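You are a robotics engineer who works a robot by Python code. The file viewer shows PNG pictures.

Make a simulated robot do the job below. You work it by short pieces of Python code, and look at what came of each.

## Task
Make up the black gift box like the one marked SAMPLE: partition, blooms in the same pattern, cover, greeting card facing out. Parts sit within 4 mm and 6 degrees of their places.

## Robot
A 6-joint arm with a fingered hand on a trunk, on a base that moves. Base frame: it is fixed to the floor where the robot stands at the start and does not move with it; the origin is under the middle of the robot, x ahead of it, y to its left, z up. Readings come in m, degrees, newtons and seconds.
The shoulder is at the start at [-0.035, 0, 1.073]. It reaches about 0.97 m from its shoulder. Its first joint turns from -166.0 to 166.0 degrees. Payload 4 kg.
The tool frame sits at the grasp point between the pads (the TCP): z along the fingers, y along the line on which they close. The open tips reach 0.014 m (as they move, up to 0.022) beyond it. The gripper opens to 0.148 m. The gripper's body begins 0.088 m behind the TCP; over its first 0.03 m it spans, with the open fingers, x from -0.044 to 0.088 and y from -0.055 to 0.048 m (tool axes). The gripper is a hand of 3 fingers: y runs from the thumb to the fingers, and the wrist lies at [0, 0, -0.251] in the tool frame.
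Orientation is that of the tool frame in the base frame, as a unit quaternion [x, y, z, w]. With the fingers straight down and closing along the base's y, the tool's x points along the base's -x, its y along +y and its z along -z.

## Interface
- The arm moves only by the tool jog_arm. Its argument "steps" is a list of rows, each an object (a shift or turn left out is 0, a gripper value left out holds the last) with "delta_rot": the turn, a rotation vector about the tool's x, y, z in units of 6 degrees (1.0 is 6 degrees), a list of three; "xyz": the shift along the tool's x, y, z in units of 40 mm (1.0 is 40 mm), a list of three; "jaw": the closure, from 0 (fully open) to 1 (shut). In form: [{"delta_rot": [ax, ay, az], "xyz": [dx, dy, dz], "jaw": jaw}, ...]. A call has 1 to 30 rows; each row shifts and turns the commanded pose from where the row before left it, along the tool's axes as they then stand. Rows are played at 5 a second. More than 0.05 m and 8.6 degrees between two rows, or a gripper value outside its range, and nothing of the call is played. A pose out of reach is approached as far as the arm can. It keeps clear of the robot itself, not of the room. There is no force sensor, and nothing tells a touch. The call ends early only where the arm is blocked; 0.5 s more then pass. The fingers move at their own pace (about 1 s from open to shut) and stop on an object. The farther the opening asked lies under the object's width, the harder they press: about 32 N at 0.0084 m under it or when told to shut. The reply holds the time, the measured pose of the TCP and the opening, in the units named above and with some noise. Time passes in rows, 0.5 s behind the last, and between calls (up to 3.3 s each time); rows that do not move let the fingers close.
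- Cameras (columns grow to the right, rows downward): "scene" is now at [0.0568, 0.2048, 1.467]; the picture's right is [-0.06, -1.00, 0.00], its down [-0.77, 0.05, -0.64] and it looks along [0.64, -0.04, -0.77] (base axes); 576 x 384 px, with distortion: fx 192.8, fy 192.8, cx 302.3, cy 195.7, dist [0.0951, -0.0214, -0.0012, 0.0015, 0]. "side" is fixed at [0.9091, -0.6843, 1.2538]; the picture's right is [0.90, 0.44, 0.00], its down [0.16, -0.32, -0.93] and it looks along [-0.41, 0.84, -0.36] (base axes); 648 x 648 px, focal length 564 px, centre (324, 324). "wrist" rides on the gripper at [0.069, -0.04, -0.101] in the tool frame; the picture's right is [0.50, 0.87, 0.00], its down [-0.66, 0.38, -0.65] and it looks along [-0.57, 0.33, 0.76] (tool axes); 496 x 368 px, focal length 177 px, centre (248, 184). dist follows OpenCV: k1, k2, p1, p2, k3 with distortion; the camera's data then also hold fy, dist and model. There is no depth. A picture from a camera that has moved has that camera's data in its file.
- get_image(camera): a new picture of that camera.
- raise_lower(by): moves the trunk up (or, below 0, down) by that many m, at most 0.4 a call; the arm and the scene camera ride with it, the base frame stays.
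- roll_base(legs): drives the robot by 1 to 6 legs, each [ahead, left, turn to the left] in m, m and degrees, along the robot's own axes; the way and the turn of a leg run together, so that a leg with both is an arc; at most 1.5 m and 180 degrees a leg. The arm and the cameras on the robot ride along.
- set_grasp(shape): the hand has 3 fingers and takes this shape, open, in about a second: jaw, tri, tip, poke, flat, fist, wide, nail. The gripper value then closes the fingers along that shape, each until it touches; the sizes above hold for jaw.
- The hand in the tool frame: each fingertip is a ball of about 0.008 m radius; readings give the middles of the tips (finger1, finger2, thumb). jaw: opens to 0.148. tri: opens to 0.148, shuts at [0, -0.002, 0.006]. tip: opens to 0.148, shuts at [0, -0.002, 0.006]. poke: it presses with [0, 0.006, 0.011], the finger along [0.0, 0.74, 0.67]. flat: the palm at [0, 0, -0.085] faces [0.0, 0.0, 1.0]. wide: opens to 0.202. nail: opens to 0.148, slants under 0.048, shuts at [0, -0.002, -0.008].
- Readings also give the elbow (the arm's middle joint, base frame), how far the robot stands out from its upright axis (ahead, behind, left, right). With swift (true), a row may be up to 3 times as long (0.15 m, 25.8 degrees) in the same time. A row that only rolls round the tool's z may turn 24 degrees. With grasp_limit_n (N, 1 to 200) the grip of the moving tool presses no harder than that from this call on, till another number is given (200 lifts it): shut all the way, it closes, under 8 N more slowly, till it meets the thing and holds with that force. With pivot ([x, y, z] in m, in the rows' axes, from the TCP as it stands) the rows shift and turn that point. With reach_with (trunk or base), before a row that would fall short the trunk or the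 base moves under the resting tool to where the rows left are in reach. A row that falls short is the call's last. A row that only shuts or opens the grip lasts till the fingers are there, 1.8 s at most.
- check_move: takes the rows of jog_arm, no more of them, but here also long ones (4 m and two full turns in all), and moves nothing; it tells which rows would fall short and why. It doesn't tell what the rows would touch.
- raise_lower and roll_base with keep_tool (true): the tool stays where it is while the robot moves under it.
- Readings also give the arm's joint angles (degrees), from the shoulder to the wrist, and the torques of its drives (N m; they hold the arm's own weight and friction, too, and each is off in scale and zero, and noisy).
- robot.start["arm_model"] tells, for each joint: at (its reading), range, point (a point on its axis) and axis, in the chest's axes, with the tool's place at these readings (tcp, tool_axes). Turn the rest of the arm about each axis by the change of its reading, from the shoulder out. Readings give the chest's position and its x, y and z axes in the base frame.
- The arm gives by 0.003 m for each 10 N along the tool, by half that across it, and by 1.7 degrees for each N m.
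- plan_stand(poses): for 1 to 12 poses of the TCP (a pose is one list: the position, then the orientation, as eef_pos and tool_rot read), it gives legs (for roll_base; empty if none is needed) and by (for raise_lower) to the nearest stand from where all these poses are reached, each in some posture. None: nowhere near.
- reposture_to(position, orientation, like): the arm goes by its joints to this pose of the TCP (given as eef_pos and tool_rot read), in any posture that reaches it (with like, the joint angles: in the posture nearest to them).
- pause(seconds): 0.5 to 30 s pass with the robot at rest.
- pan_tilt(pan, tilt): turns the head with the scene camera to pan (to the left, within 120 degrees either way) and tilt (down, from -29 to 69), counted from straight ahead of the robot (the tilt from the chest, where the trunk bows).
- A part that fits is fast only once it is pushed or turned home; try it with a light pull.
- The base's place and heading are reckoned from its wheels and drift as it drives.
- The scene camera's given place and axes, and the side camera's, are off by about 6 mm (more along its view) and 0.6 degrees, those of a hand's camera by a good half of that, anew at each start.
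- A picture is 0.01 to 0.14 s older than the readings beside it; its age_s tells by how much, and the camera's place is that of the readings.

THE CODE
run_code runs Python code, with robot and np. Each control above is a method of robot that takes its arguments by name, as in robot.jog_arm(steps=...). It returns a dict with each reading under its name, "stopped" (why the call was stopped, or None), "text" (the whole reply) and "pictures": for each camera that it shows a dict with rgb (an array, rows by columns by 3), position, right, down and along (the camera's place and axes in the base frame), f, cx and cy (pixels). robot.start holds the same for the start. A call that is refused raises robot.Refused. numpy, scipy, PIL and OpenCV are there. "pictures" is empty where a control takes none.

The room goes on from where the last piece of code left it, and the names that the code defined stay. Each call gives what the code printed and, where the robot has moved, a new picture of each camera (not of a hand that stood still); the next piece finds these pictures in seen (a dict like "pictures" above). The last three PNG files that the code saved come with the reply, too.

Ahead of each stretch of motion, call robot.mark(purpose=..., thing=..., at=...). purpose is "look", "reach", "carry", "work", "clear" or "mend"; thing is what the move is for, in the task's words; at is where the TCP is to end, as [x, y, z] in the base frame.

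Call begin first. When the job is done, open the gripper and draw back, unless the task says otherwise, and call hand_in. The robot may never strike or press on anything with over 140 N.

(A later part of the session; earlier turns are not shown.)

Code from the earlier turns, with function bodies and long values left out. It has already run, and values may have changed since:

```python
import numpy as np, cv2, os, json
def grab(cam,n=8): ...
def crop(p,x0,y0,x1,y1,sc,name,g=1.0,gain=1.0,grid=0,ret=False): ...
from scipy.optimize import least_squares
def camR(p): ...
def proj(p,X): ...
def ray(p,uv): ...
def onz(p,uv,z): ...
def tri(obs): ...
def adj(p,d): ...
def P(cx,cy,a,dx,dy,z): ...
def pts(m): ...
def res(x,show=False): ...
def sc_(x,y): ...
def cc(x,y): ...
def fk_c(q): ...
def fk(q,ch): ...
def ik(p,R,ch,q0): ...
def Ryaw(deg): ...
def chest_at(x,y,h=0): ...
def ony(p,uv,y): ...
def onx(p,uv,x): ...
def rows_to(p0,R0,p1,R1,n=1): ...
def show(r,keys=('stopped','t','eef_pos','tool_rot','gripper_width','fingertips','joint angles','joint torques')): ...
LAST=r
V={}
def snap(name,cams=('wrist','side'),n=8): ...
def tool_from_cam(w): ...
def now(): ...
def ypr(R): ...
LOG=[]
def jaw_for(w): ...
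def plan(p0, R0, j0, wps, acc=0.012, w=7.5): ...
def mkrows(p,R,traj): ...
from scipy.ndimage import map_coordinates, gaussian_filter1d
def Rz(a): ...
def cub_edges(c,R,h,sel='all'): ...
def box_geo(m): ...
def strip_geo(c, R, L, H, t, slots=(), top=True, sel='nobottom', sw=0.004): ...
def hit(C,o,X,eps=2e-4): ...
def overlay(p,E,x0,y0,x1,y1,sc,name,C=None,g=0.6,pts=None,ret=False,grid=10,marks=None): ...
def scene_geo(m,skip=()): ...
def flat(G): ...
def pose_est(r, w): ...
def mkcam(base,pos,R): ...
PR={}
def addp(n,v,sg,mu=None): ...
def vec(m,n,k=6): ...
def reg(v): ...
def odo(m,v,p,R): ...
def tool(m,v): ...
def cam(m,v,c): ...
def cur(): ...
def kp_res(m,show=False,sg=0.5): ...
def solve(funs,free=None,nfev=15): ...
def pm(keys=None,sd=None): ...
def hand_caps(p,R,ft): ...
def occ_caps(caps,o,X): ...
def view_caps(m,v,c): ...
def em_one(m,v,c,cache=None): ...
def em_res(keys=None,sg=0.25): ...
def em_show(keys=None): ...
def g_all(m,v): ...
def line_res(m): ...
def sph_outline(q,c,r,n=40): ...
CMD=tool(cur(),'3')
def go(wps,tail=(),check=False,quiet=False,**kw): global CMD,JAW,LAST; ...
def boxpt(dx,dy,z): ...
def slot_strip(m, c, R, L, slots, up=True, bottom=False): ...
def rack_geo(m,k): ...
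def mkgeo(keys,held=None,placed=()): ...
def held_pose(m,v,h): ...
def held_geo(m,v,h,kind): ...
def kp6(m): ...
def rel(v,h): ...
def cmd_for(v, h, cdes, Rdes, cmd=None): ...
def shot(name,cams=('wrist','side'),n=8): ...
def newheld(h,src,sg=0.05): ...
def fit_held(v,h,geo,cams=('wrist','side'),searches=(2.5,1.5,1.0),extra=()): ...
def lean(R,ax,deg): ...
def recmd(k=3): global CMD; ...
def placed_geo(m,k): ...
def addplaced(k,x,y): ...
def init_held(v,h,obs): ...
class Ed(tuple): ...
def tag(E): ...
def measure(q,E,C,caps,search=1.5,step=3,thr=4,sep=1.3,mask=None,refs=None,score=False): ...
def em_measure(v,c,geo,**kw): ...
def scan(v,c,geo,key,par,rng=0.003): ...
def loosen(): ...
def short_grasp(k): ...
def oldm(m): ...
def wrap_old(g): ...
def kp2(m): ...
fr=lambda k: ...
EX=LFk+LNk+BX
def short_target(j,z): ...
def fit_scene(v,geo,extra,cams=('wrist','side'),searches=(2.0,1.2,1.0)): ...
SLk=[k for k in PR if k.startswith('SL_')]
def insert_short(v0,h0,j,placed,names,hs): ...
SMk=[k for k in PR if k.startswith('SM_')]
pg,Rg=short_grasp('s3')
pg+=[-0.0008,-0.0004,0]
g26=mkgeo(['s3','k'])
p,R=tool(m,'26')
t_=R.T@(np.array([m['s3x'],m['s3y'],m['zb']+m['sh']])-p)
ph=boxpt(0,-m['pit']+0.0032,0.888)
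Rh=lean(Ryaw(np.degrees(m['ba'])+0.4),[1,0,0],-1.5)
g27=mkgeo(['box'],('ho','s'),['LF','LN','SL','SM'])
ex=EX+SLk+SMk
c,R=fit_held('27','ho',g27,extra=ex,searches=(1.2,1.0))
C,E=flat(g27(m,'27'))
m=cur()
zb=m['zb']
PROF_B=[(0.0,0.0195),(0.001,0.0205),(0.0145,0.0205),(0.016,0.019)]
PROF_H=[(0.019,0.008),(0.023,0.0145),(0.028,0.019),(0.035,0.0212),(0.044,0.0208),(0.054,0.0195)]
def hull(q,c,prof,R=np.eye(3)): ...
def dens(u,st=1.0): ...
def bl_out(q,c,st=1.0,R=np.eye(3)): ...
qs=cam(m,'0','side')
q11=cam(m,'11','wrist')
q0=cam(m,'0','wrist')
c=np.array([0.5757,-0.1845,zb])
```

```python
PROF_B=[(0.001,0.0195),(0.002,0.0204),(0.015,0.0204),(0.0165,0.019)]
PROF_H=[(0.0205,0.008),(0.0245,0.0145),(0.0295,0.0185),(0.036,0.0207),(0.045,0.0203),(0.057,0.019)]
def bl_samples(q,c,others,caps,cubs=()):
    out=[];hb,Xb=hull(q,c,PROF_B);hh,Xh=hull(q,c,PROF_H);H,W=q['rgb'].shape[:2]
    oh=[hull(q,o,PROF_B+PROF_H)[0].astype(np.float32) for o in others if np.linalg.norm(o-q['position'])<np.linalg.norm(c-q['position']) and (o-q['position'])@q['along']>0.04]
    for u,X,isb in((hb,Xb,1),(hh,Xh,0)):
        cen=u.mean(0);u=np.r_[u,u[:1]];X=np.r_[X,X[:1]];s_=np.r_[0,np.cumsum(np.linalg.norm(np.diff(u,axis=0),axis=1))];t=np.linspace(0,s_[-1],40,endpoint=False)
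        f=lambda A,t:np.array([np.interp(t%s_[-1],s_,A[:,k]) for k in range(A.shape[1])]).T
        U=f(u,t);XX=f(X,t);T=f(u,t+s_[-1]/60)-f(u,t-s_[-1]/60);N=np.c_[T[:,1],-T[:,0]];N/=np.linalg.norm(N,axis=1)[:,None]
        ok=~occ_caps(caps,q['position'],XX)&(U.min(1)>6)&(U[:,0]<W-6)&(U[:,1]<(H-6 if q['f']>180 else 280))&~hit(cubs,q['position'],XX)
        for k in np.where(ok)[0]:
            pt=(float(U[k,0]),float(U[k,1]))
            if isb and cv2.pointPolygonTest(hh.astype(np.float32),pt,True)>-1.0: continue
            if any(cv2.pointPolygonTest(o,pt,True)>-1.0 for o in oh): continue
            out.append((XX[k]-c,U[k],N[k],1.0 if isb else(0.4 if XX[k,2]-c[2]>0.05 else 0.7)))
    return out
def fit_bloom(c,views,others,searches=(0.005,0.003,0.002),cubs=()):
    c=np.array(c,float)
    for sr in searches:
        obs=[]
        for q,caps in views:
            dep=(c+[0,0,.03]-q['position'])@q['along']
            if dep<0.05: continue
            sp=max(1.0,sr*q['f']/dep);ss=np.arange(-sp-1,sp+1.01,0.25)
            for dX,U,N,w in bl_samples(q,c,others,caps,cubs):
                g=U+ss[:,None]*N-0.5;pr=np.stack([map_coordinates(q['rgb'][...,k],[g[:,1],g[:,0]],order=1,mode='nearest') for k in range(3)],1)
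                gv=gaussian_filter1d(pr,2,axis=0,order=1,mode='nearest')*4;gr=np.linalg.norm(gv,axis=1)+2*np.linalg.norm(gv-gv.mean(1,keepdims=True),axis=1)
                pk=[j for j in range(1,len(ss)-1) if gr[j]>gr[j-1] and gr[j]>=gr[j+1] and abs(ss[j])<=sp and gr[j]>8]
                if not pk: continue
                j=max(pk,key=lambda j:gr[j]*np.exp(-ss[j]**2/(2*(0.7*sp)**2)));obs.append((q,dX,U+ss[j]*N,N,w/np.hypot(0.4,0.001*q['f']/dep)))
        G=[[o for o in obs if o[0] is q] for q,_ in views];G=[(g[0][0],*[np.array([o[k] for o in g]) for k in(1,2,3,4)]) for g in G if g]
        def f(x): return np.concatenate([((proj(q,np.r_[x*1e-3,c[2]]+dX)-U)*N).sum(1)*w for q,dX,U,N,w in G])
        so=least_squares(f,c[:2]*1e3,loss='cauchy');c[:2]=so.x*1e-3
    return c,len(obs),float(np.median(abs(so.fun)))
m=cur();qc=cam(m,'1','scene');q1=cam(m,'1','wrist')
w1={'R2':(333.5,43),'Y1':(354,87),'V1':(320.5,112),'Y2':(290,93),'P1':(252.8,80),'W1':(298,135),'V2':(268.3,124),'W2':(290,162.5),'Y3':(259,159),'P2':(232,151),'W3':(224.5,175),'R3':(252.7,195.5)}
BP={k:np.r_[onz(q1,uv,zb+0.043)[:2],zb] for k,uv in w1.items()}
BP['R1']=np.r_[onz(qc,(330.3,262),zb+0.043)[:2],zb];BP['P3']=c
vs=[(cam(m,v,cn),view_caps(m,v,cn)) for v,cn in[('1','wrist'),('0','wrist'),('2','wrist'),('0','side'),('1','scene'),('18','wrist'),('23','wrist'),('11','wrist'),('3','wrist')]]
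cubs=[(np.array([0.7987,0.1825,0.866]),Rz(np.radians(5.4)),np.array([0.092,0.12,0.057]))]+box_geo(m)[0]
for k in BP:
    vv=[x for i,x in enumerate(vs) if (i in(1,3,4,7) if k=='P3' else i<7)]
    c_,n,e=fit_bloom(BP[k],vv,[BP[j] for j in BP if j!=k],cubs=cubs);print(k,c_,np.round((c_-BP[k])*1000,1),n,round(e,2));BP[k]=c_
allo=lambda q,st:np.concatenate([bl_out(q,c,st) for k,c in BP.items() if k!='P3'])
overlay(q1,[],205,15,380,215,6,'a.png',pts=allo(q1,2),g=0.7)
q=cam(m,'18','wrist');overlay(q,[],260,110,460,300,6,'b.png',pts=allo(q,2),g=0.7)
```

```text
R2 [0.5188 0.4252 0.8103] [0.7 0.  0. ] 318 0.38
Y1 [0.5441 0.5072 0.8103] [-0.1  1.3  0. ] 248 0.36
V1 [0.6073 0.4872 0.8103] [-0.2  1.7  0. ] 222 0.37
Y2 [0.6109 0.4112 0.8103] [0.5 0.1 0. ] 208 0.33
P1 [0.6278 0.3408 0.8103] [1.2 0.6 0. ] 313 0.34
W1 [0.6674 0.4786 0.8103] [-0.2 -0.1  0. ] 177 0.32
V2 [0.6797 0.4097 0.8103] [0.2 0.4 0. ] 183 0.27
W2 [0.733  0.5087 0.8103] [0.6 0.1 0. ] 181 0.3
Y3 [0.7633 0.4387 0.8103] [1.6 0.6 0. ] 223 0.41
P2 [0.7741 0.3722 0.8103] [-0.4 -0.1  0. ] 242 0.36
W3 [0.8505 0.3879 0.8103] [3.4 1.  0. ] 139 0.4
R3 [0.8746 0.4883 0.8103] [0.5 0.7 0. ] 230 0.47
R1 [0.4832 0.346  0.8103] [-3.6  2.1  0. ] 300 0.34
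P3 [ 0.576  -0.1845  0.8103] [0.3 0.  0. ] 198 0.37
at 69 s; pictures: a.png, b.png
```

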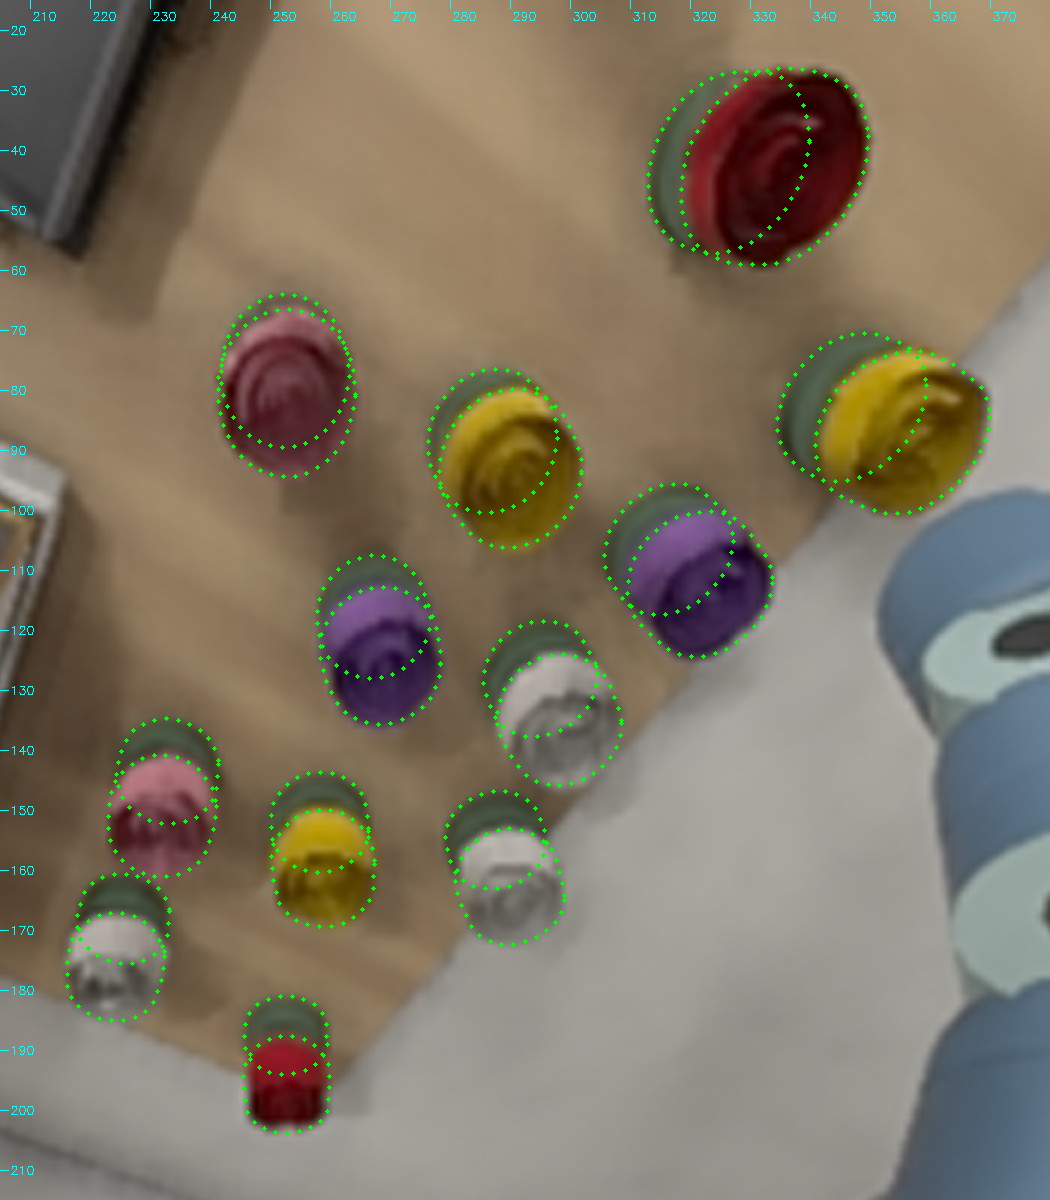

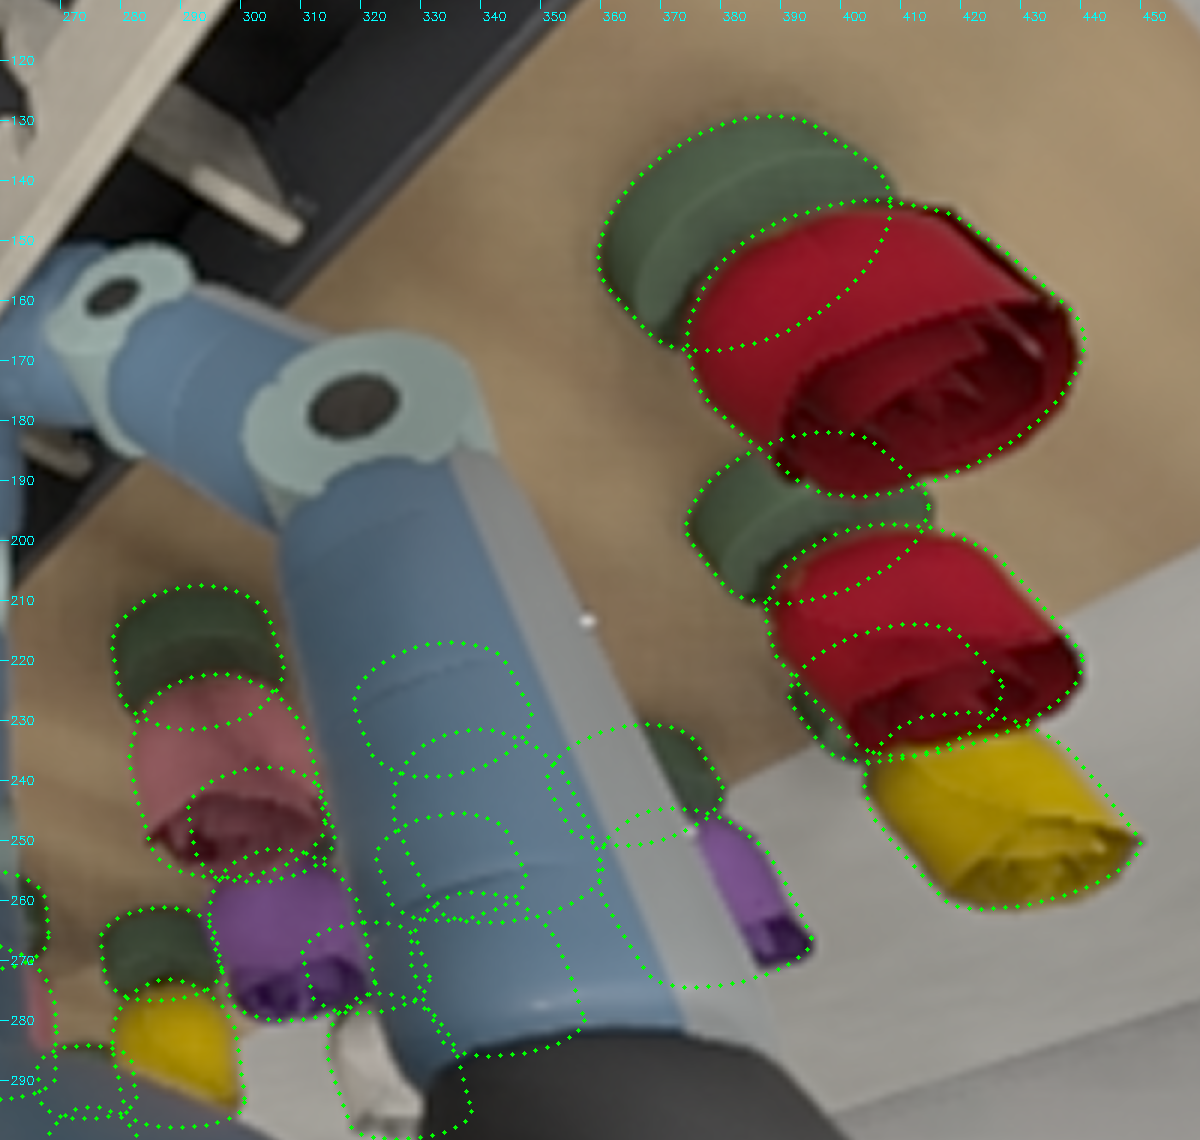

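```python
def hand_sph(r):
    S=[]
    rm=np.interp(r,[0.0135,0.028,0.04,0.06,0.082],[0.0445,0.056,0.062,0.066,0.066])
    for a,th in((-90,1),(30,0),(150,0)):
        u=np.array([np.cos(np.radians(a)),np.sin(np.radians(a)),0])
        rd=r+(np.interp(r,[0.028,0.082],[0.009,-0.004]) if th else np.interp(r,[0.028,0.082],[0.0165,-0.0045]))
        P_=np.array([(r,0.006),(rd,-0.012 if th else -0.0078),(rm,-0.039),(0.04,-0.085)])
        for i,n in enumerate((5,6,6)):
            for t in np.linspace(0,1,n): x=P_[i]+(P_[i+1]-P_[i])*t;S.append([*(u*x[0]+[0,0,x[1]]),0.0097 if i==0 else 0.0105])
    for z,rr in((-0.10,0.052),(-0.125,0.046),(-0.16,0.036),(-0.20,0.045),(-0.251,0.06)):
        if z==-0.10:
            for a in range(0,360,30): S.append([0.037*np.cos(np.radians(a)),0.037*np.sin(np.radians(a)),z,0.016])
        else: S.append([0,0,z,rr])
    S.append([0.078,-0.045,-0.108,0.022]);return np.array(S)
def sd_box(X,c,R,h):
    d=abs((X-c)@R)-h;return np.linalg.norm(np.maximum(d,0),axis=1)+np.minimum(d.max(1),0)
def sd_cyl(X,c,r,H):
    d=np.c_[np.linalg.norm(X[:,:2]-c[:2],axis=1)-r,abs(X[:,2]-c[2]-H/2)-H/2];return np.linalg.norm(np.maximum(d,0),axis=1)+np.minimum(d.max(1),0)
def statics(cover=True):
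    m=cur();RB=Rz(m['ba']);O={'sample':(np.array([0.7987,0.1825,0.866]),Rz(np.radians(5.4)),np.array([0.090,0.118,0.057])),'sknob':(np.array([0.7987,0.1825,0.935]),np.eye(3),np.array([.012,.012,.014])),
     'shelf':(np.array([0.98,0.127,1.085]),np.eye(3),np.array([0.152,0.248,0.013])),'card':(np.array([m['kx'],m['ky'],0.835]),np.eye(3),np.array([0.002,0.034,0.025]))}
    if cover: O['cover']=(np.array([m['cx'],m['cy'],0.846]),np.eye(3),np.array([0.089,0.117,0.036]));O['knob']=(np.array([m['cx'],m['cy'],0.893]),np.eye(3),np.array([.012,.012,.014]))
    for i,c in enumerate(box_geo(m)[0]): O['wall%d'%i]=c
    for x in(-.5,.5): O['L%d'%(x*2)]=(boxpt(x*m['pit'],0,0.8325),RB,np.array([0.0016,0.107,0.0165]))
    for y in(-1,0,1): O['S%d'%y]=(boxpt(0,y*m['pit'],0.8325),RB,np.array([0.079,0.0016,0.0165]))
    return O
def clear(p,R,r,O,blooms,S=None):
    S=hand_sph(r) if S is None else S;X=p+S[:,:3]@R.T;d={}
    for k,o in O.items(): d[k]=(sd_box(X,*o)-S[:,3]).min()
    for k,c in blooms.items(): d[k]=(sd_cyl(X,c,0.0208,0.057)-S[:,3]).min()
    k=min(d,key=d.get);return d[k],k
CH=(np.array(LAST['chest position']),np.array(LAST['chest axes']).T)
def cell(i,j):  # i: 0 near .. 2 far, j: 0 left .. 3 right
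    m=cur();return boxpt((i-1)*m['pit']-0.0002,(1.5-j)*m['pit']-0.0004,0.8158)
PAT=['WYPP','RWYP','RRWY']
order=[('P3',0,3),('P1',0,2),('Y2',0,1),('W1',0,0),('P2',1,3),('Y3',1,2),('W2',1,1),('R1',1,0),('Y1',2,3),('W3',2,2),('R3',2,1),('R2',2,0)]
O=statics();Ow={k:v for k,v in O.items() if k[0] not in 'wLS'};left=dict(BP);inb={};ys=np.arange(-120,61,10)
print('      ',' '.join('%4d'%y for y in ys))
for k,i,j in order:
    assert PAT[i][j]==k[0]
    c=left.pop(k);print(k,'pick',' '.join('%4d'%(1000*clear(c+[0,0,0.050],Ryaw(y),0.037,O,{**left,**inb})[0]) for y in ys))
    t=cell(i,j);print('   put ',' '.join('%4d'%(1000*clear(t+[0,0,0.053],Ryaw(y),0.034,Ow,{**left,**inb})[0]) for y in ys));inb[k]=t
```

```text
-120 -110 -100  -90  -80  -70  -60  -50  -40  -30  -20  -10    0   10   20   30   40   50   60
P3 pick   42   39   37   36   37   39   42   48   55   56   49   43   38   34   32   31   32   34   38
   put   145  146  150  156  163  164  158  155  153  154  149  146  145  146  150  155  148  144  143
P1 pick   13    7    4    5    9    2   -4   -8   -7   -2    4   12   13    7    4    5    9    2   -4
   put   -13  -12   -9   -3    4   11   17   11    5   -1   -6  -10  -11  -10   -7   -1    4   11   17
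Y2 pick    5    7    6    7    4   -1   -5   -4   -9   -9   -8   -2    5    7    6    7    4   -1   -5
   put   -13  -12   -9   -3    4   11   17   11    5   -1   -6  -10  -11  -10   -7   -1    4   11   17
W1 pick   -8   -9  -10   -9   -5    0    7   14   10    2   -4   -8   -8  -12  -13  -12   -9   -2    6
   put   -13  -12   -9   -3    4   11   17   11    5   -1   -6  -10  -11  -10   -7   -1    4   11   17
P2 pick   -4   -4   -4   -4   -4   -5   -9   -9   -9   -4   -4   -4   -4   -4   -4   -4   -4   -5   -9
   put    -1   -6  -10  -11  -10   -7   -1    4    9    3    0    0   -2   -9  -12  -13  -12   -9   -3
Y3 pick   17   25   22   17   13   12    5   -1   -4   -4    0    7   15   24   19   12    8    6    5
   put   -13  -12  -10  -11  -10   -7   -1    4    5   -1   -6  -10  -11  -10  -12  -13  -12   -9   -3
W2 pick   40   47   50   47   45   47   45   39   34   32   33   37   43   50   48   44   43   45   42
   put   -13  -12  -10  -11  -10   -7   -1    4    5   -1   -6  -10  -11  -10  -12  -13  -12   -9   -3
R1 pick   23   15    9    5    5    8   14   22   30   38   35   31   23   15    9    5    5    8   14
   put   -13  -12  -10  -11  -10   -7   -1    4    5   -1   -6  -10  -11  -10  -12  -13  -12   -9   -3
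Y1 pick    9   15   21   13    4   -3   -9  -10   -9   -7    0    9   14   19   21   14    6    0   -3
   put    -1   -6  -10  -11  -10   -7   -1    4    9    3    0    0   -2   -9  -12  -13  -12   -9   -3
W3 pick  -41  -41  -41  -41  -41  -41  -41  -41  -41  -41  -41  -41  -41  -41  -41  -41  -41  -41  -41
   put   -13  -12  -10  -11  -10   -7   -1    4    5   -1   -6  -10  -11  -10  -12  -13  -12   -9   -3
R3 pick   54   54   54   54   54   54   54   54   54   54   54   54   54   54   54   54   54   54   54
   put   -13  -12  -10  -11  -10   -7   -1    4    5   -1   -6  -10  -11  -10  -12  -13  -12   -9   -3
R2 pick   25   25   28   33   40   49   57   57   49   41   33   28   25   25   28   33   40   49   57
   put   -13  -12  -10  -11  -10   -7   -1    4    5   -1   -6  -10  -11  -10  -12  -13  -12   -9   -3
at 69 s; pictures: none, as the robot has not moved
```

```python
def leanR(yaw,az,deg):  # wrist leans toward world azimuth az
    return lean(Ryaw(yaw),[-np.sin(np.radians(az)),np.cos(np.radians(az)),0],deg)
def tcp_for(c,R,h): return c+[0,0,h]-R@[0,0,0.006]
def arm_clear(p,R,O):
    q,e=ik(p,R,CH,[-15,45,0,60,0,60,-75]);js=fk(q,CH)[2];ax=np.cross(js[4]-js[3],js[5]-js[4]);ax/=np.linalg.norm(ax);u=np.cross(ax,[0,0,1]);u/=np.linalg.norm(u);w=np.cross(ax,u)
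    t=np.linspace(0,2*np.pi,24,endpoint=False);X=np.concatenate([js[4]+a*ax+0.047*(np.cos(t)[:,None]*u+np.sin(t)[:,None]*w) for a in(-0.046,0,0.046)])
    F=js[4]+np.linspace(0,1,12)[:,None]*(js[3]-js[4])
    return min(sd_box(X,*O['shelf']).min(),sd_box(F,*O['shelf']).min()-0.045),q,e
O=statics()
for k,opts in{'P2':[(180,0),(180,5),(160,7)],'W3':[(90,12),(90,15),(110,15),(120,17),(135,18),(135,21)],'R3':[(199,8),(199,10),(199,12),(199,14)]}.items():
    for az,dg in opts:
        R=leanR(0,az,dg);p=tcp_for(BP[k],R,0.045);out=[]
        for dz,back in((0,0),(0.03,0),(0.07,0.01)):
            pp=p+[0,0,dz]+back*np.array([np.cos(np.radians(az)),np.sin(np.radians(az)),0]);d,q,e=arm_clear(pp,R,O);S=hand_sph(0.037);S=S[S[:,2]>-0.24]
            out.append('%3d/%3d el%3d e%.0f'%(d*1000,1000*clear(pp,R,0.037,{'s':O['shelf']},{},S)[0],q[3],e))
        print(k,az,dg,out,robot.check_move(steps=rows_to(*CMD,p,R))['text'][:60].replace('\n',' '))
```

```text
P2 180 0 ['  1/  9 el 74 e0', ' 15/  8 el 73 e0', ' 52/ 19 el 74 e0'] every row is in reach fingertips at the last pose, as now be
P2 180 5 [' 20/ 27 el 80 e0', ' 32/ 26 el 79 e0', ' 65/ 31 el 80 e0'] every row is in reach fingertips at the last pose, as now be
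P2 160 7 [' 25/ 33 el 81 e0', ' 36/ 32 el 81 e0', ' 69/ 34 el 81 e0'] every row is in reach fingertips at the last pose, as now be
W3 90 12 ['  5/ 12 el 33 e0', ' 11/ 10 el 32 e0', ' 47/  7 el 23 e0'] every row is in reach fingertips at the last pose, as now be
W3 90 15 [' 17/ 23 el 30 e0', ' 21/ 21 el 28 e0', ' 53/ 14 el 15 e0'] every row is in reach fingertips at the last pose, as now be
W3 110 15 [' 15/ 20 el 46 e0', ' 17/ 17 el 45 e0', ' 51/ 11 el 43 e0'] every row is in reach fingertips at the last pose, as now be
W3 120 17 [' 20/ 23 el 53 e0', ' 21/ 20 el 52 e0', ' 52/ 12 el 51 e0'] every row is in reach fingertips at the last pose, as now be
W3 135 18 [' 19/ 20 el 61 e0', ' 19/ 17 el 60 e0', ' 49/  8 el 60 e0'] every row is in reach fingertips at the last pose, as now be
W3 135 21 [' 29/ 30 el 63 e0', ' 29/ 26 el 63 e0', ' 55/ 15 el 63 e0'] every row is in reach fingertips at the last pose, as now be
R3 199 8 [' 45/ 59 el 32 e0', ' 47/ 58 el 30 e0', ' 62/ 59 el 35 e0'] every row is in reach fingertips at the last pose, as now be
R3 199 10 [' 45/ 57 el 39 e0', ' 45/ 56 el 38 e0', ' 59/ 57 el 41 e0'] every row is in reach fingertips at the last pose, as now be
R3 199 12 [' 45/ 55 el 44 e0', ' 45/ 54 el 43 e0', ' 56/ 55 el 46 e0'] every row is in reach fingertips at the last pose, as now be
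R3 199 14 [' 45/ 53 el 49 e0', ' 45/ 52 el 48 e0', ' 55/ 53 el 51 e0'] every row is in reach fingertips at the last pose, as now be
at 69 s; pictures: scene, wrist, side
```

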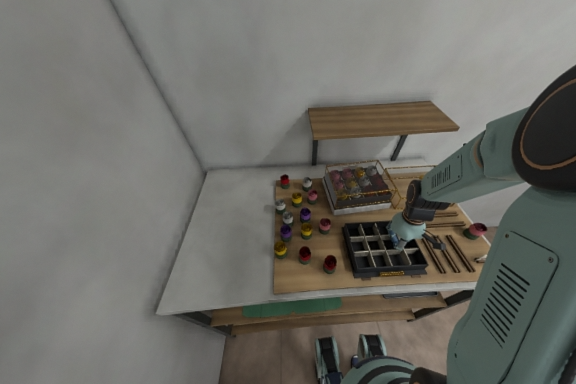

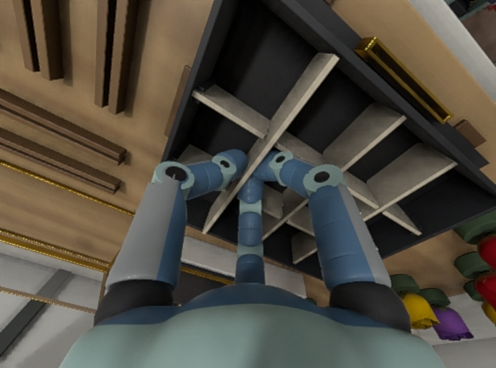

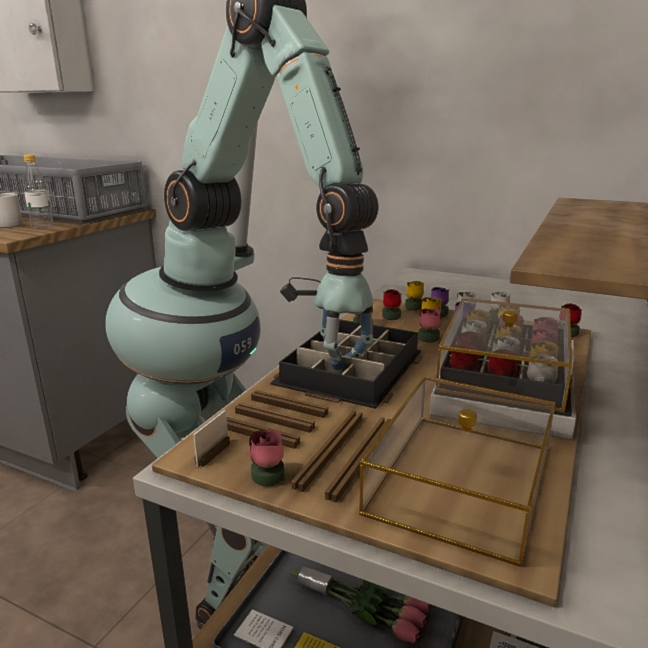

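```python
recmd(4)
m=cur();addplaced('SR',-0.0003,-m['pit']-0.0007);PR['SR_y'][2]=0.0006;PR['SR_z'][2]=0.002
robot.mark(purpose='clear',thing='third short partition strip',at=(CMD[0]+[0,0,0.03]).tolist())
go([],tail=[0.905])
JO=jaw_for(0.058);Rg=Ryaw(-44);pg=tcp_for(BP['P3'],Rg,0.044)
robot.mark(purpose='reach',thing='pink bloom',at=pg.tolist())
go([dict(p=CMD[0]+[0,0,0.006],jaw=0.89,v=0.005,b=0.001),dict(p=CMD[0]+[0,0,0.045],jaw=0.80,v=0.015,b=0.015),dict(p=pg+[0,0.005,0.052],R=Rg,jaw=JO,b=0.02),dict(p=pg+[0,0,0.026],v=0.018,b=0.008),dict(p=pg,v=0.012)])
shot('30',('wrist','side','scene'));m=cur()
C,E=flat(mkgeo(['box'],None,['LF','LN','SL','SM','SR'])(m,'30'))
overlay(cam(m,'30','side'),E,275,305,425,410,9,'a.png',C)
q=cam(m,'30','wrist');overlay(q,[],160,90,340,250,7,'b.png',pts=bl_out(q,BP['P3'],2),g=0.7)
crop(V['30']['side'],215,380,320,500,9,'c.png',g=0.7)
```

```text
offset [ 1.5123 -0.4714  0.1247] [0.1299 0.0298 0.178 ]
1 rows t 70.1 tcp [0.5459 0.0994 0.8519] err [-0.   0.  -0.2] rerr [ 0.15 -0.34 -0.16] jaw 0.905 w 0.0131 [[0.0085, 0.0062, 0.0027], [-0.0083, 0.0057, 0.0038], [0.0004, -0.012, 0.0056]] q [18.5, 17.7, 0.0, 125.2, -3.6, 26.4, -106.4] tq [0.88, -14.35, 0.05, -4.26, 0.0, -0.05, 0.04]
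17 rows t 74.0 tcp [ 0.575  -0.1837  0.86  ] err [-1.   0.8 -0.2] rerr [-0.08 -0.16 -0.01] jaw 0.608 w 0.0578 [[0.0324, 0.0174, 0.0064], [-0.032, 0.0177, 0.0055], [0.0001, -0.037, 0.0061]] q [47.2, 40.4, 0.0, 82.2, 9.3, 50.9, -98.9] tq [2.97, -21.96, 0.19, -5.82, 0.05, -0.05, -0.02]
at 74 s; pictures: scene, wrist, side, a.png, b.png, c.png
```

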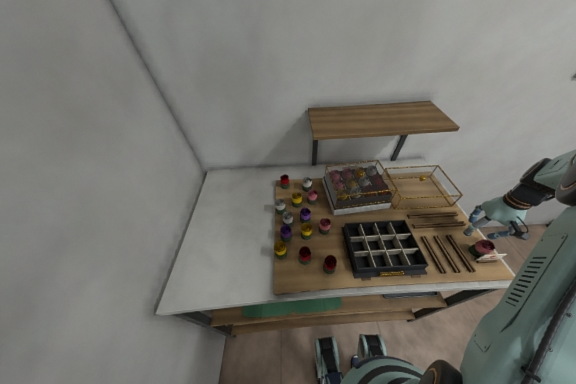

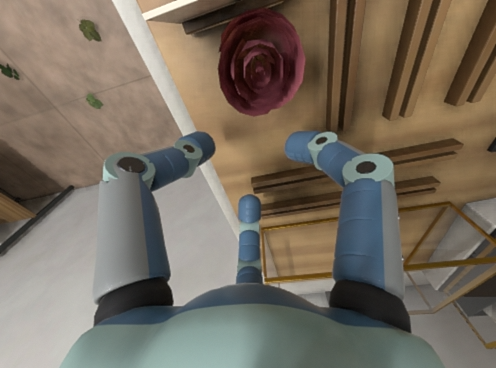

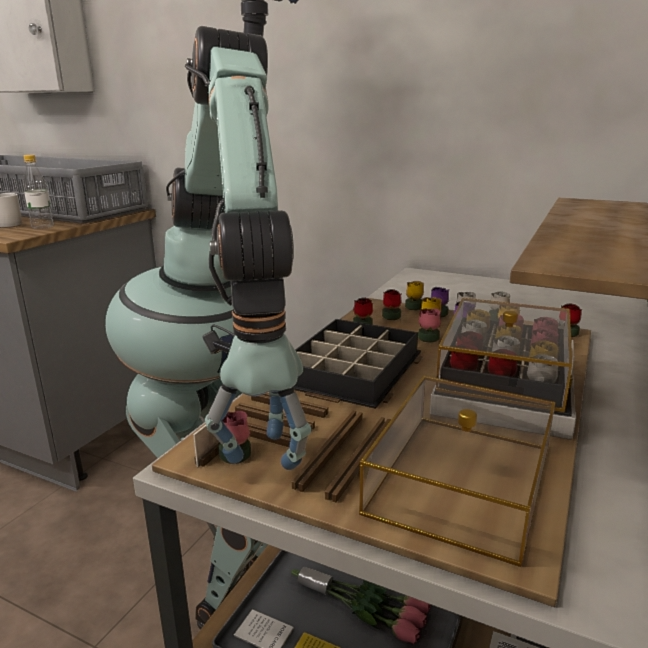

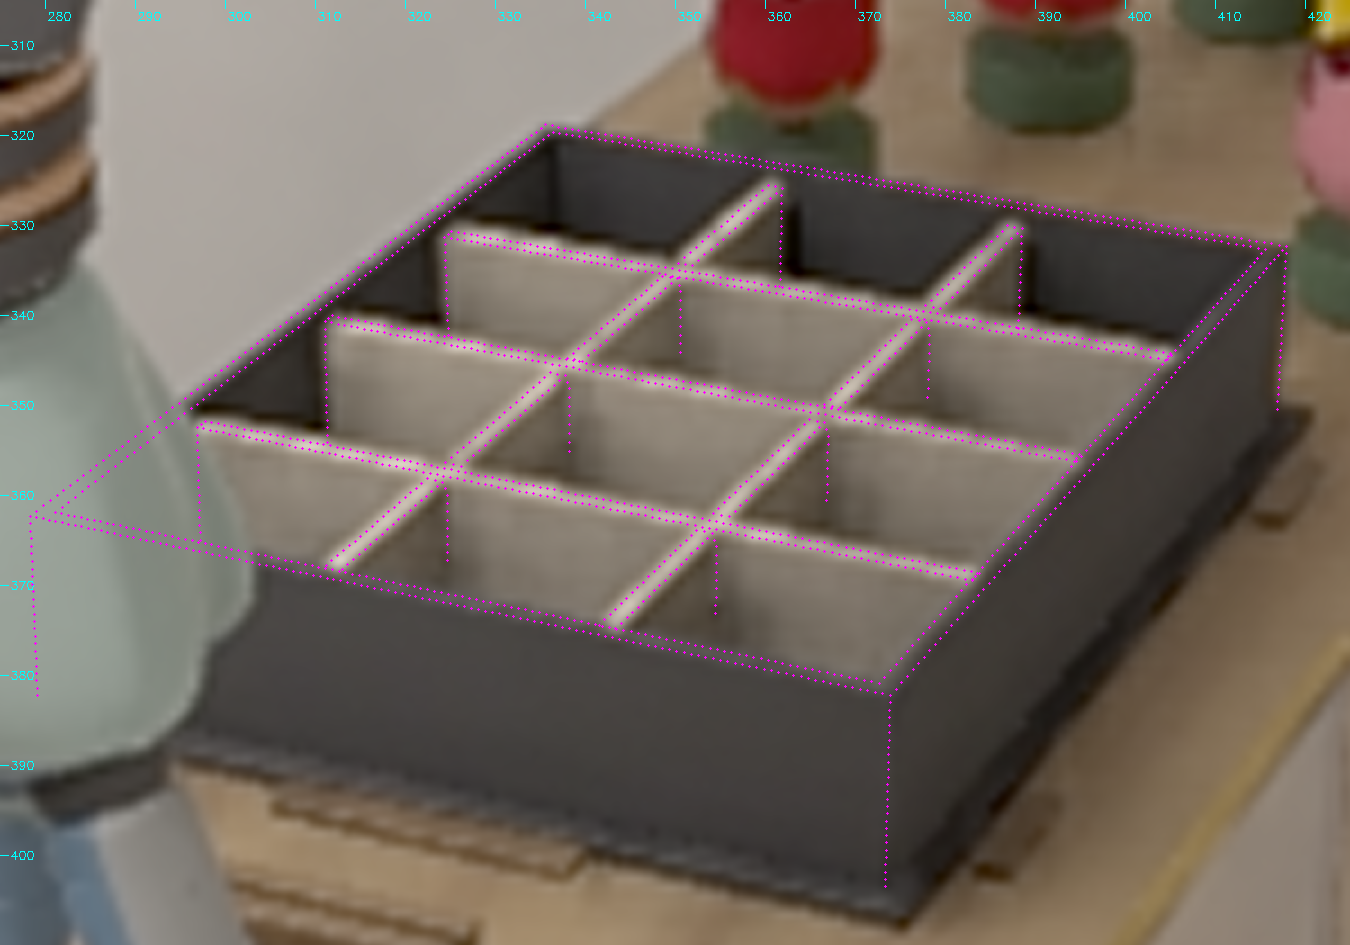

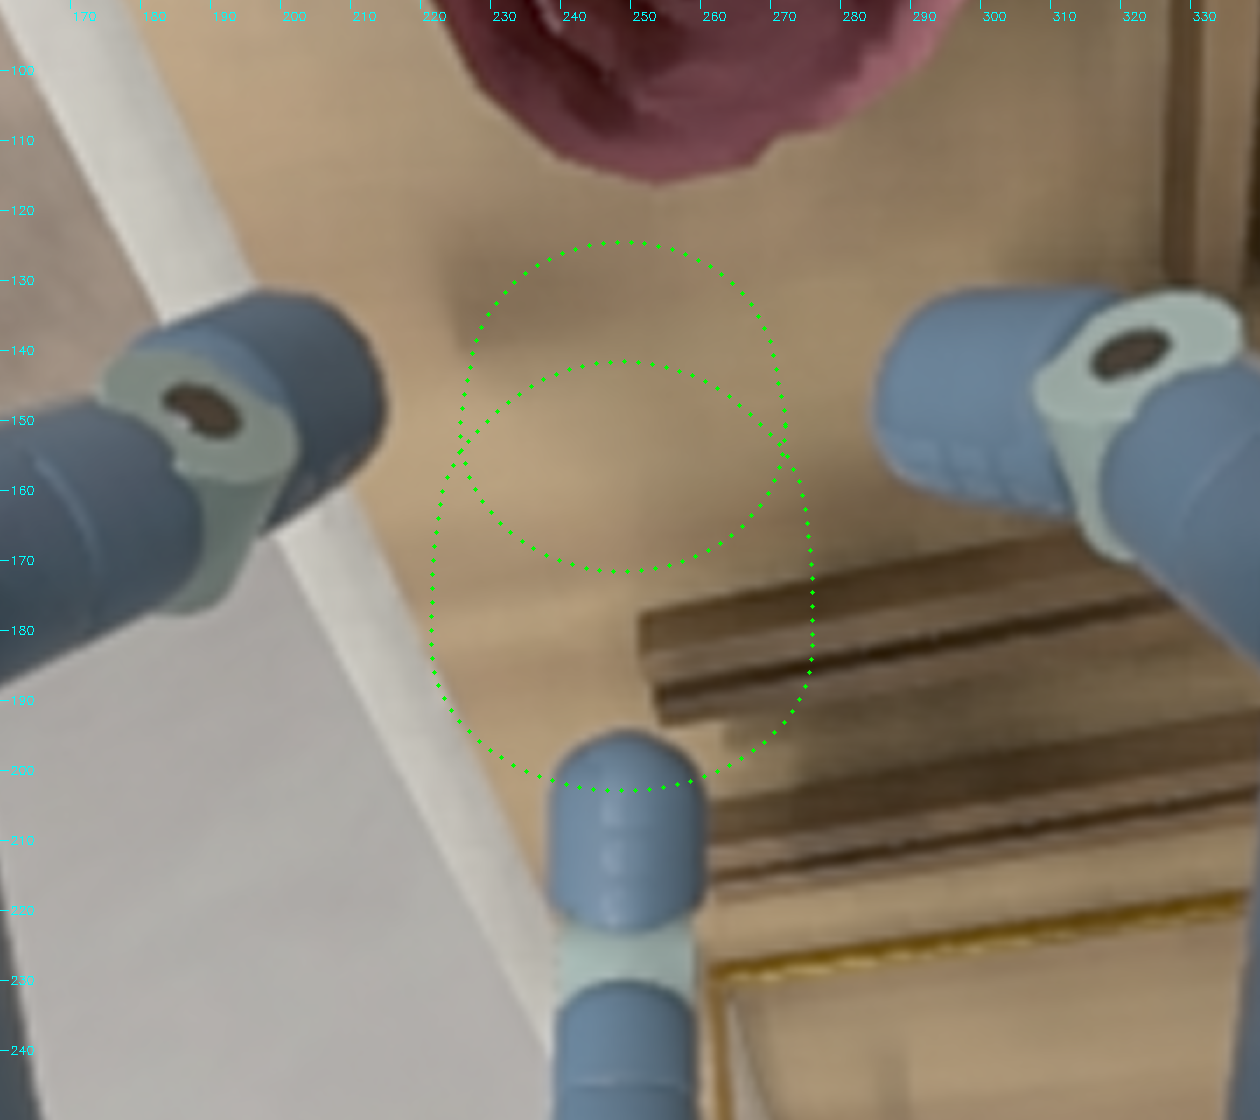

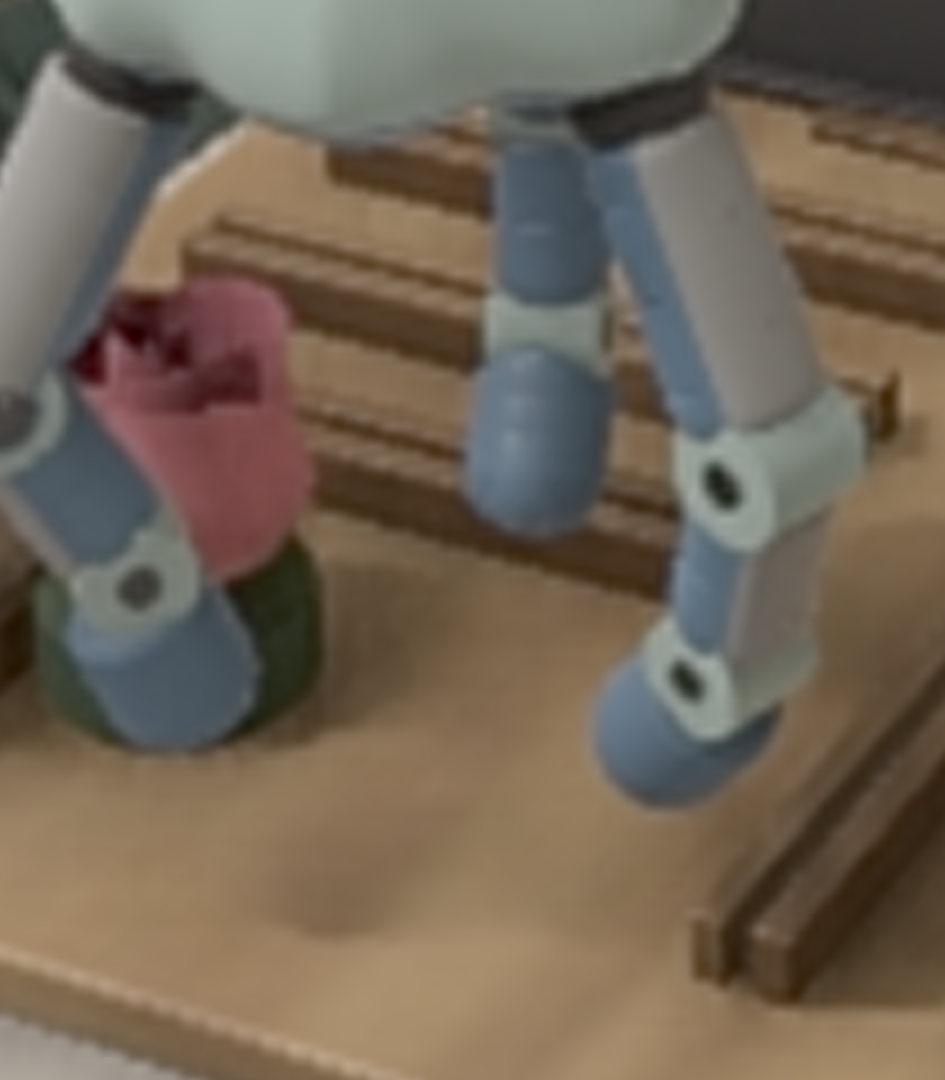

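```python
m=cur();q=cam(m,'30','wrist');c0=np.r_[onz(q,(261.5,66),zb+0.055)[:2],zb];print(c0)
vs=[(cam(m,'30',cn),view_caps(m,'30',cn)) for cn in('wrist','side')]
c1,n,e=fit_bloom(c0,vs,[],searches=(0.006,0.003,0.002));print(c1,n,e)
C,E=flat(mkgeo(['k'])(m,'30'))
overlay(q,E,130,0,350,140,6,'a.png',C,pts=bl_out(q,c1,2),g=0.6)
overlay(vs[1][0],E,185,395,275,480,13,'b.png',C,pts=bl_out(vs[1][0],c1,1.5),g=0.7)
print([l[0]['chest position'] for l in LOG[-3:]])
c_=LOG[-2][3]
for p_,R_,j_ in plan(*c_,0.905,[dict(p=c_[0]+[0,0,0.006],jaw=0.89,v=0.005,b=0.001),dict(p=c_[0]+[0,0,0.045],jaw=0.80,v=0.015,b=0.015),dict(p=pg+[0,0.005,0.052],R=Rg,jaw=JO,b=0.02),dict(p=pg+[0,0,0.026],v=0.018,b=0.008),dict(p=pg,v=0.012)]): print(p_,np.round(ypr(R_),1),round(j_,3))
```

```text
[ 0.51   -0.1625  0.8103]
[ 0.5118 -0.1632  0.8103] 82 0.352668858743281
[[0.1381, 0.2467, 1.0783], [0.1381, 0.2467, 1.0783], [0.1381, 0.2466, 1.0783]]
[0.546  0.0993 0.8558] [-5.1  0.5  1.2] 0.896
[0.546  0.0993 0.8622] [-5.1  0.5  1.2] 0.881
[0.546  0.0993 0.8759] [-5.1  0.5  1.2] 0.849
[0.5461 0.0979 0.8901] [-5.1  0.5  1.2] 0.813
[0.5476 0.0846 0.8979] [-4.8  0.3 -1.2] 0.79
[0.5505 0.057  0.8994] [-4.3  0.1 -5.7] 0.771
[0.5545 0.0201 0.9014] [ -3.7  -0.1 -11.6] 0.745
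[ 0.5586 -0.018   0.9035] [ -3.   -0.2 -17.8] 0.719
[ 0.5627 -0.0561  0.9055] [ -2.3  -0.3 -24. ] 0.693
[ 0.5668 -0.0942  0.9076] [ -1.6  -0.3 -30.2] 0.667
[ 0.5709 -0.1321  0.9097] [ -0.9  -0.2 -36.3] 0.641
[ 0.5742 -0.1627  0.9114] [ -0.3  -0.1 -41.3] 0.62
[ 0.5759 -0.1799  0.9053] [  0.   0. -44.] 0.608
[ 0.576  -0.1838  0.889 ] [  0.   0. -44.] 0.608
[ 0.576  -0.1845  0.8773] [  0.   0. -44.] 0.608
[ 0.576  -0.1845  0.8658] [  0.   0. -44.] 0.608
[ 0.576  -0.1845  0.8603] [  0.   0. -44.] 0.608
at 74 s; pictures: a.png, b.png
```

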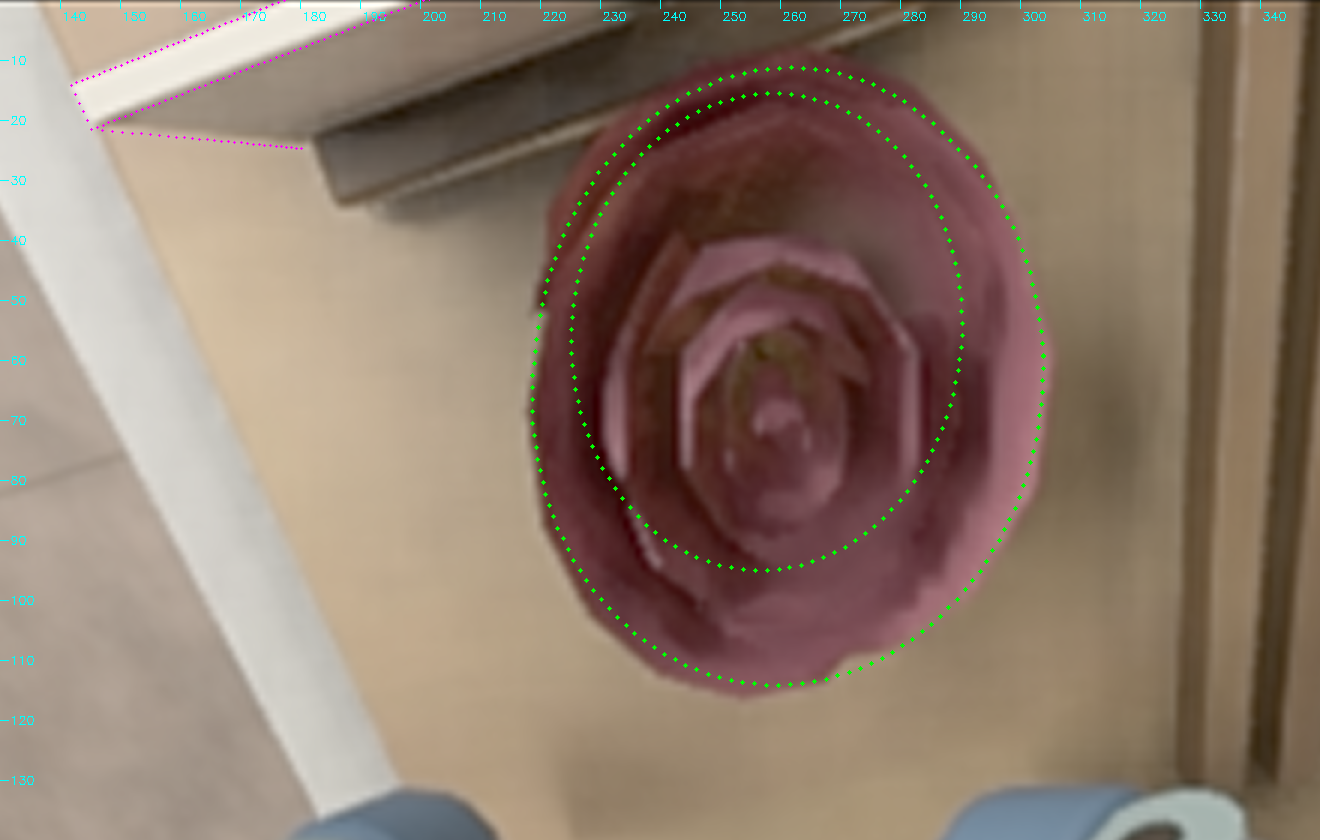

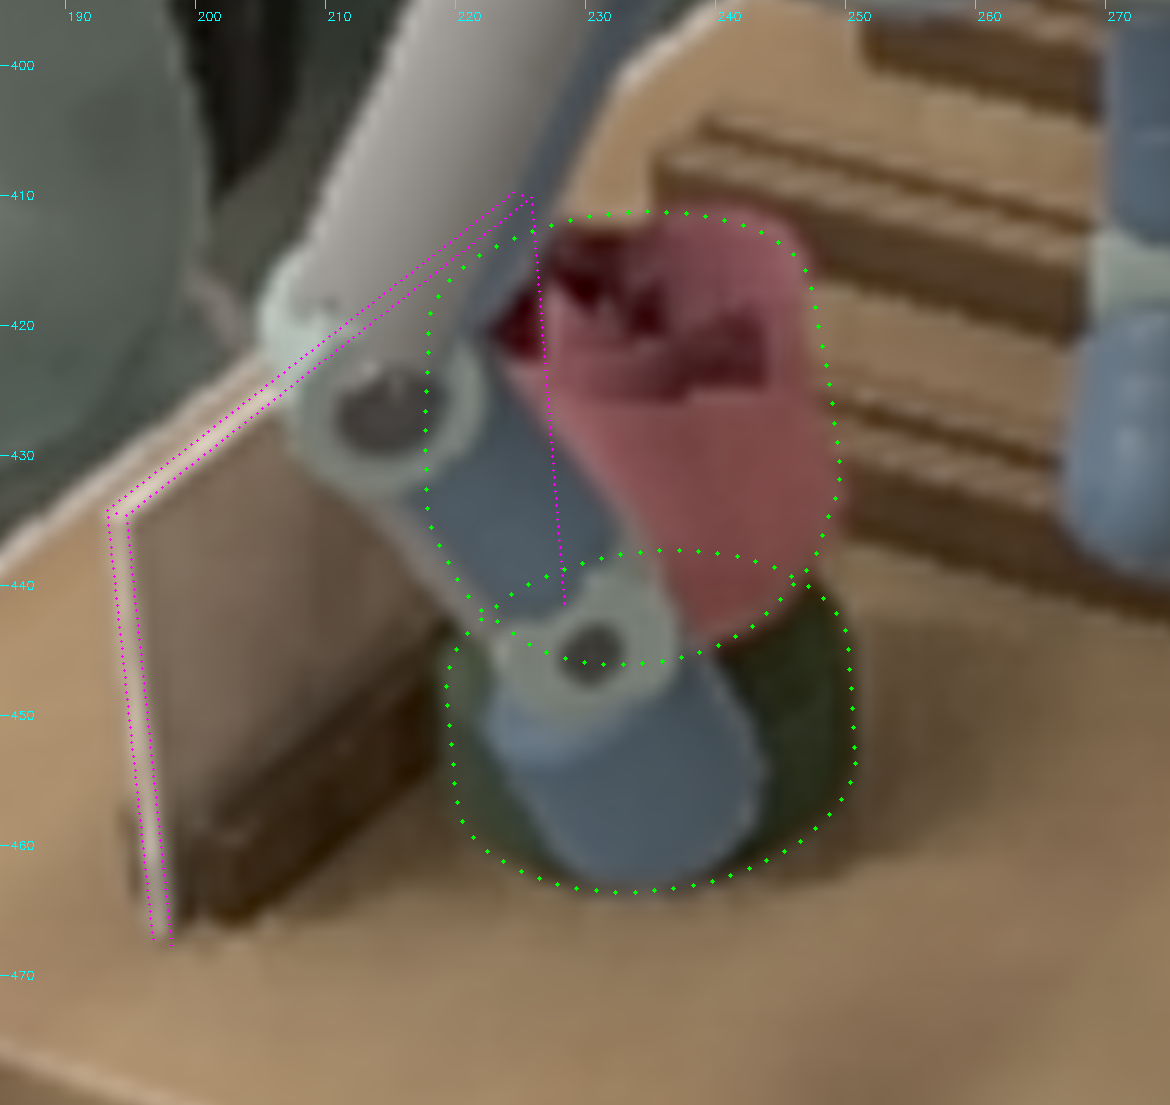

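```python
shot('30b');m=cur();vs=[(cam(m,'30b',cn),view_caps(m,'30b',cn)) for cn in('wrist','side')]
c1,n,e=fit_bloom(c1,vs,[],searches=(0.004,0.002));print(c1,n,e);BP['P3']=c1
overlay(vs[0][0],[],180,0,340,140,6,'a.png',pts=bl_out(vs[0][0],c1,2),g=0.6)
O=statics();O['card']=(np.array([m['kx'],m['ky'],0.835]),np.eye(3),np.array([0.0012,0.034,0.025]))
ys=np.arange(-45,-14,5);print(ys)
for dx,r_,ln in((0,0.037,0),(0.002,0.037,0),(0.003,0.037,0),(0.002,0.035,0),(0.002,0.037,5)):
    print(dx,r_,ln,[round(1000*clear(tcp_for(c1+[dx,0,0],leanR(y,0,ln),0.045),leanR(y,0,ln),r_,O,{})[0],1) for y in ys])
```

```text
[ 0.5118 -0.1632  0.8103] 82 0.3777729017152751
[-45 -40 -35 -30 -25 -20 -15]
0 0.037 0 [np.float64(-8.6), np.float64(-6.1), np.float64(-3.4), np.float64(-0.6), np.float64(-0.3), np.float64(-3.5), np.float64(-6.7)]
0.002 0.037 0 [np.float64(-6.6), np.float64(-4.1), np.float64(-1.4), np.float64(1.4), np.float64(1.3), np.float64(-1.9), np.float64(-5.1)]
0.003 0.037 0 [np.float64(-5.6), np.float64(-3.1), np.float64(-0.4), np.float64(2.3), np.float64(2.2), np.float64(-1.1), np.float64(-4.5)]
0.002 0.035 0 [np.float64(-5.3), np.float64(-2.9), np.float64(-0.4), np.float64(2.2), np.float64(1.4), np.float64(-2.0), np.float64(-5.3)]
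0.002 0.037 5 [np.float64(-5.5), np.float64(-3.3), np.float64(-0.8), np.float64(2.0), np.float64(1.4), np.float64(-1.8), np.float64(-4.9)]
at 74 s; pictures: a.png
```

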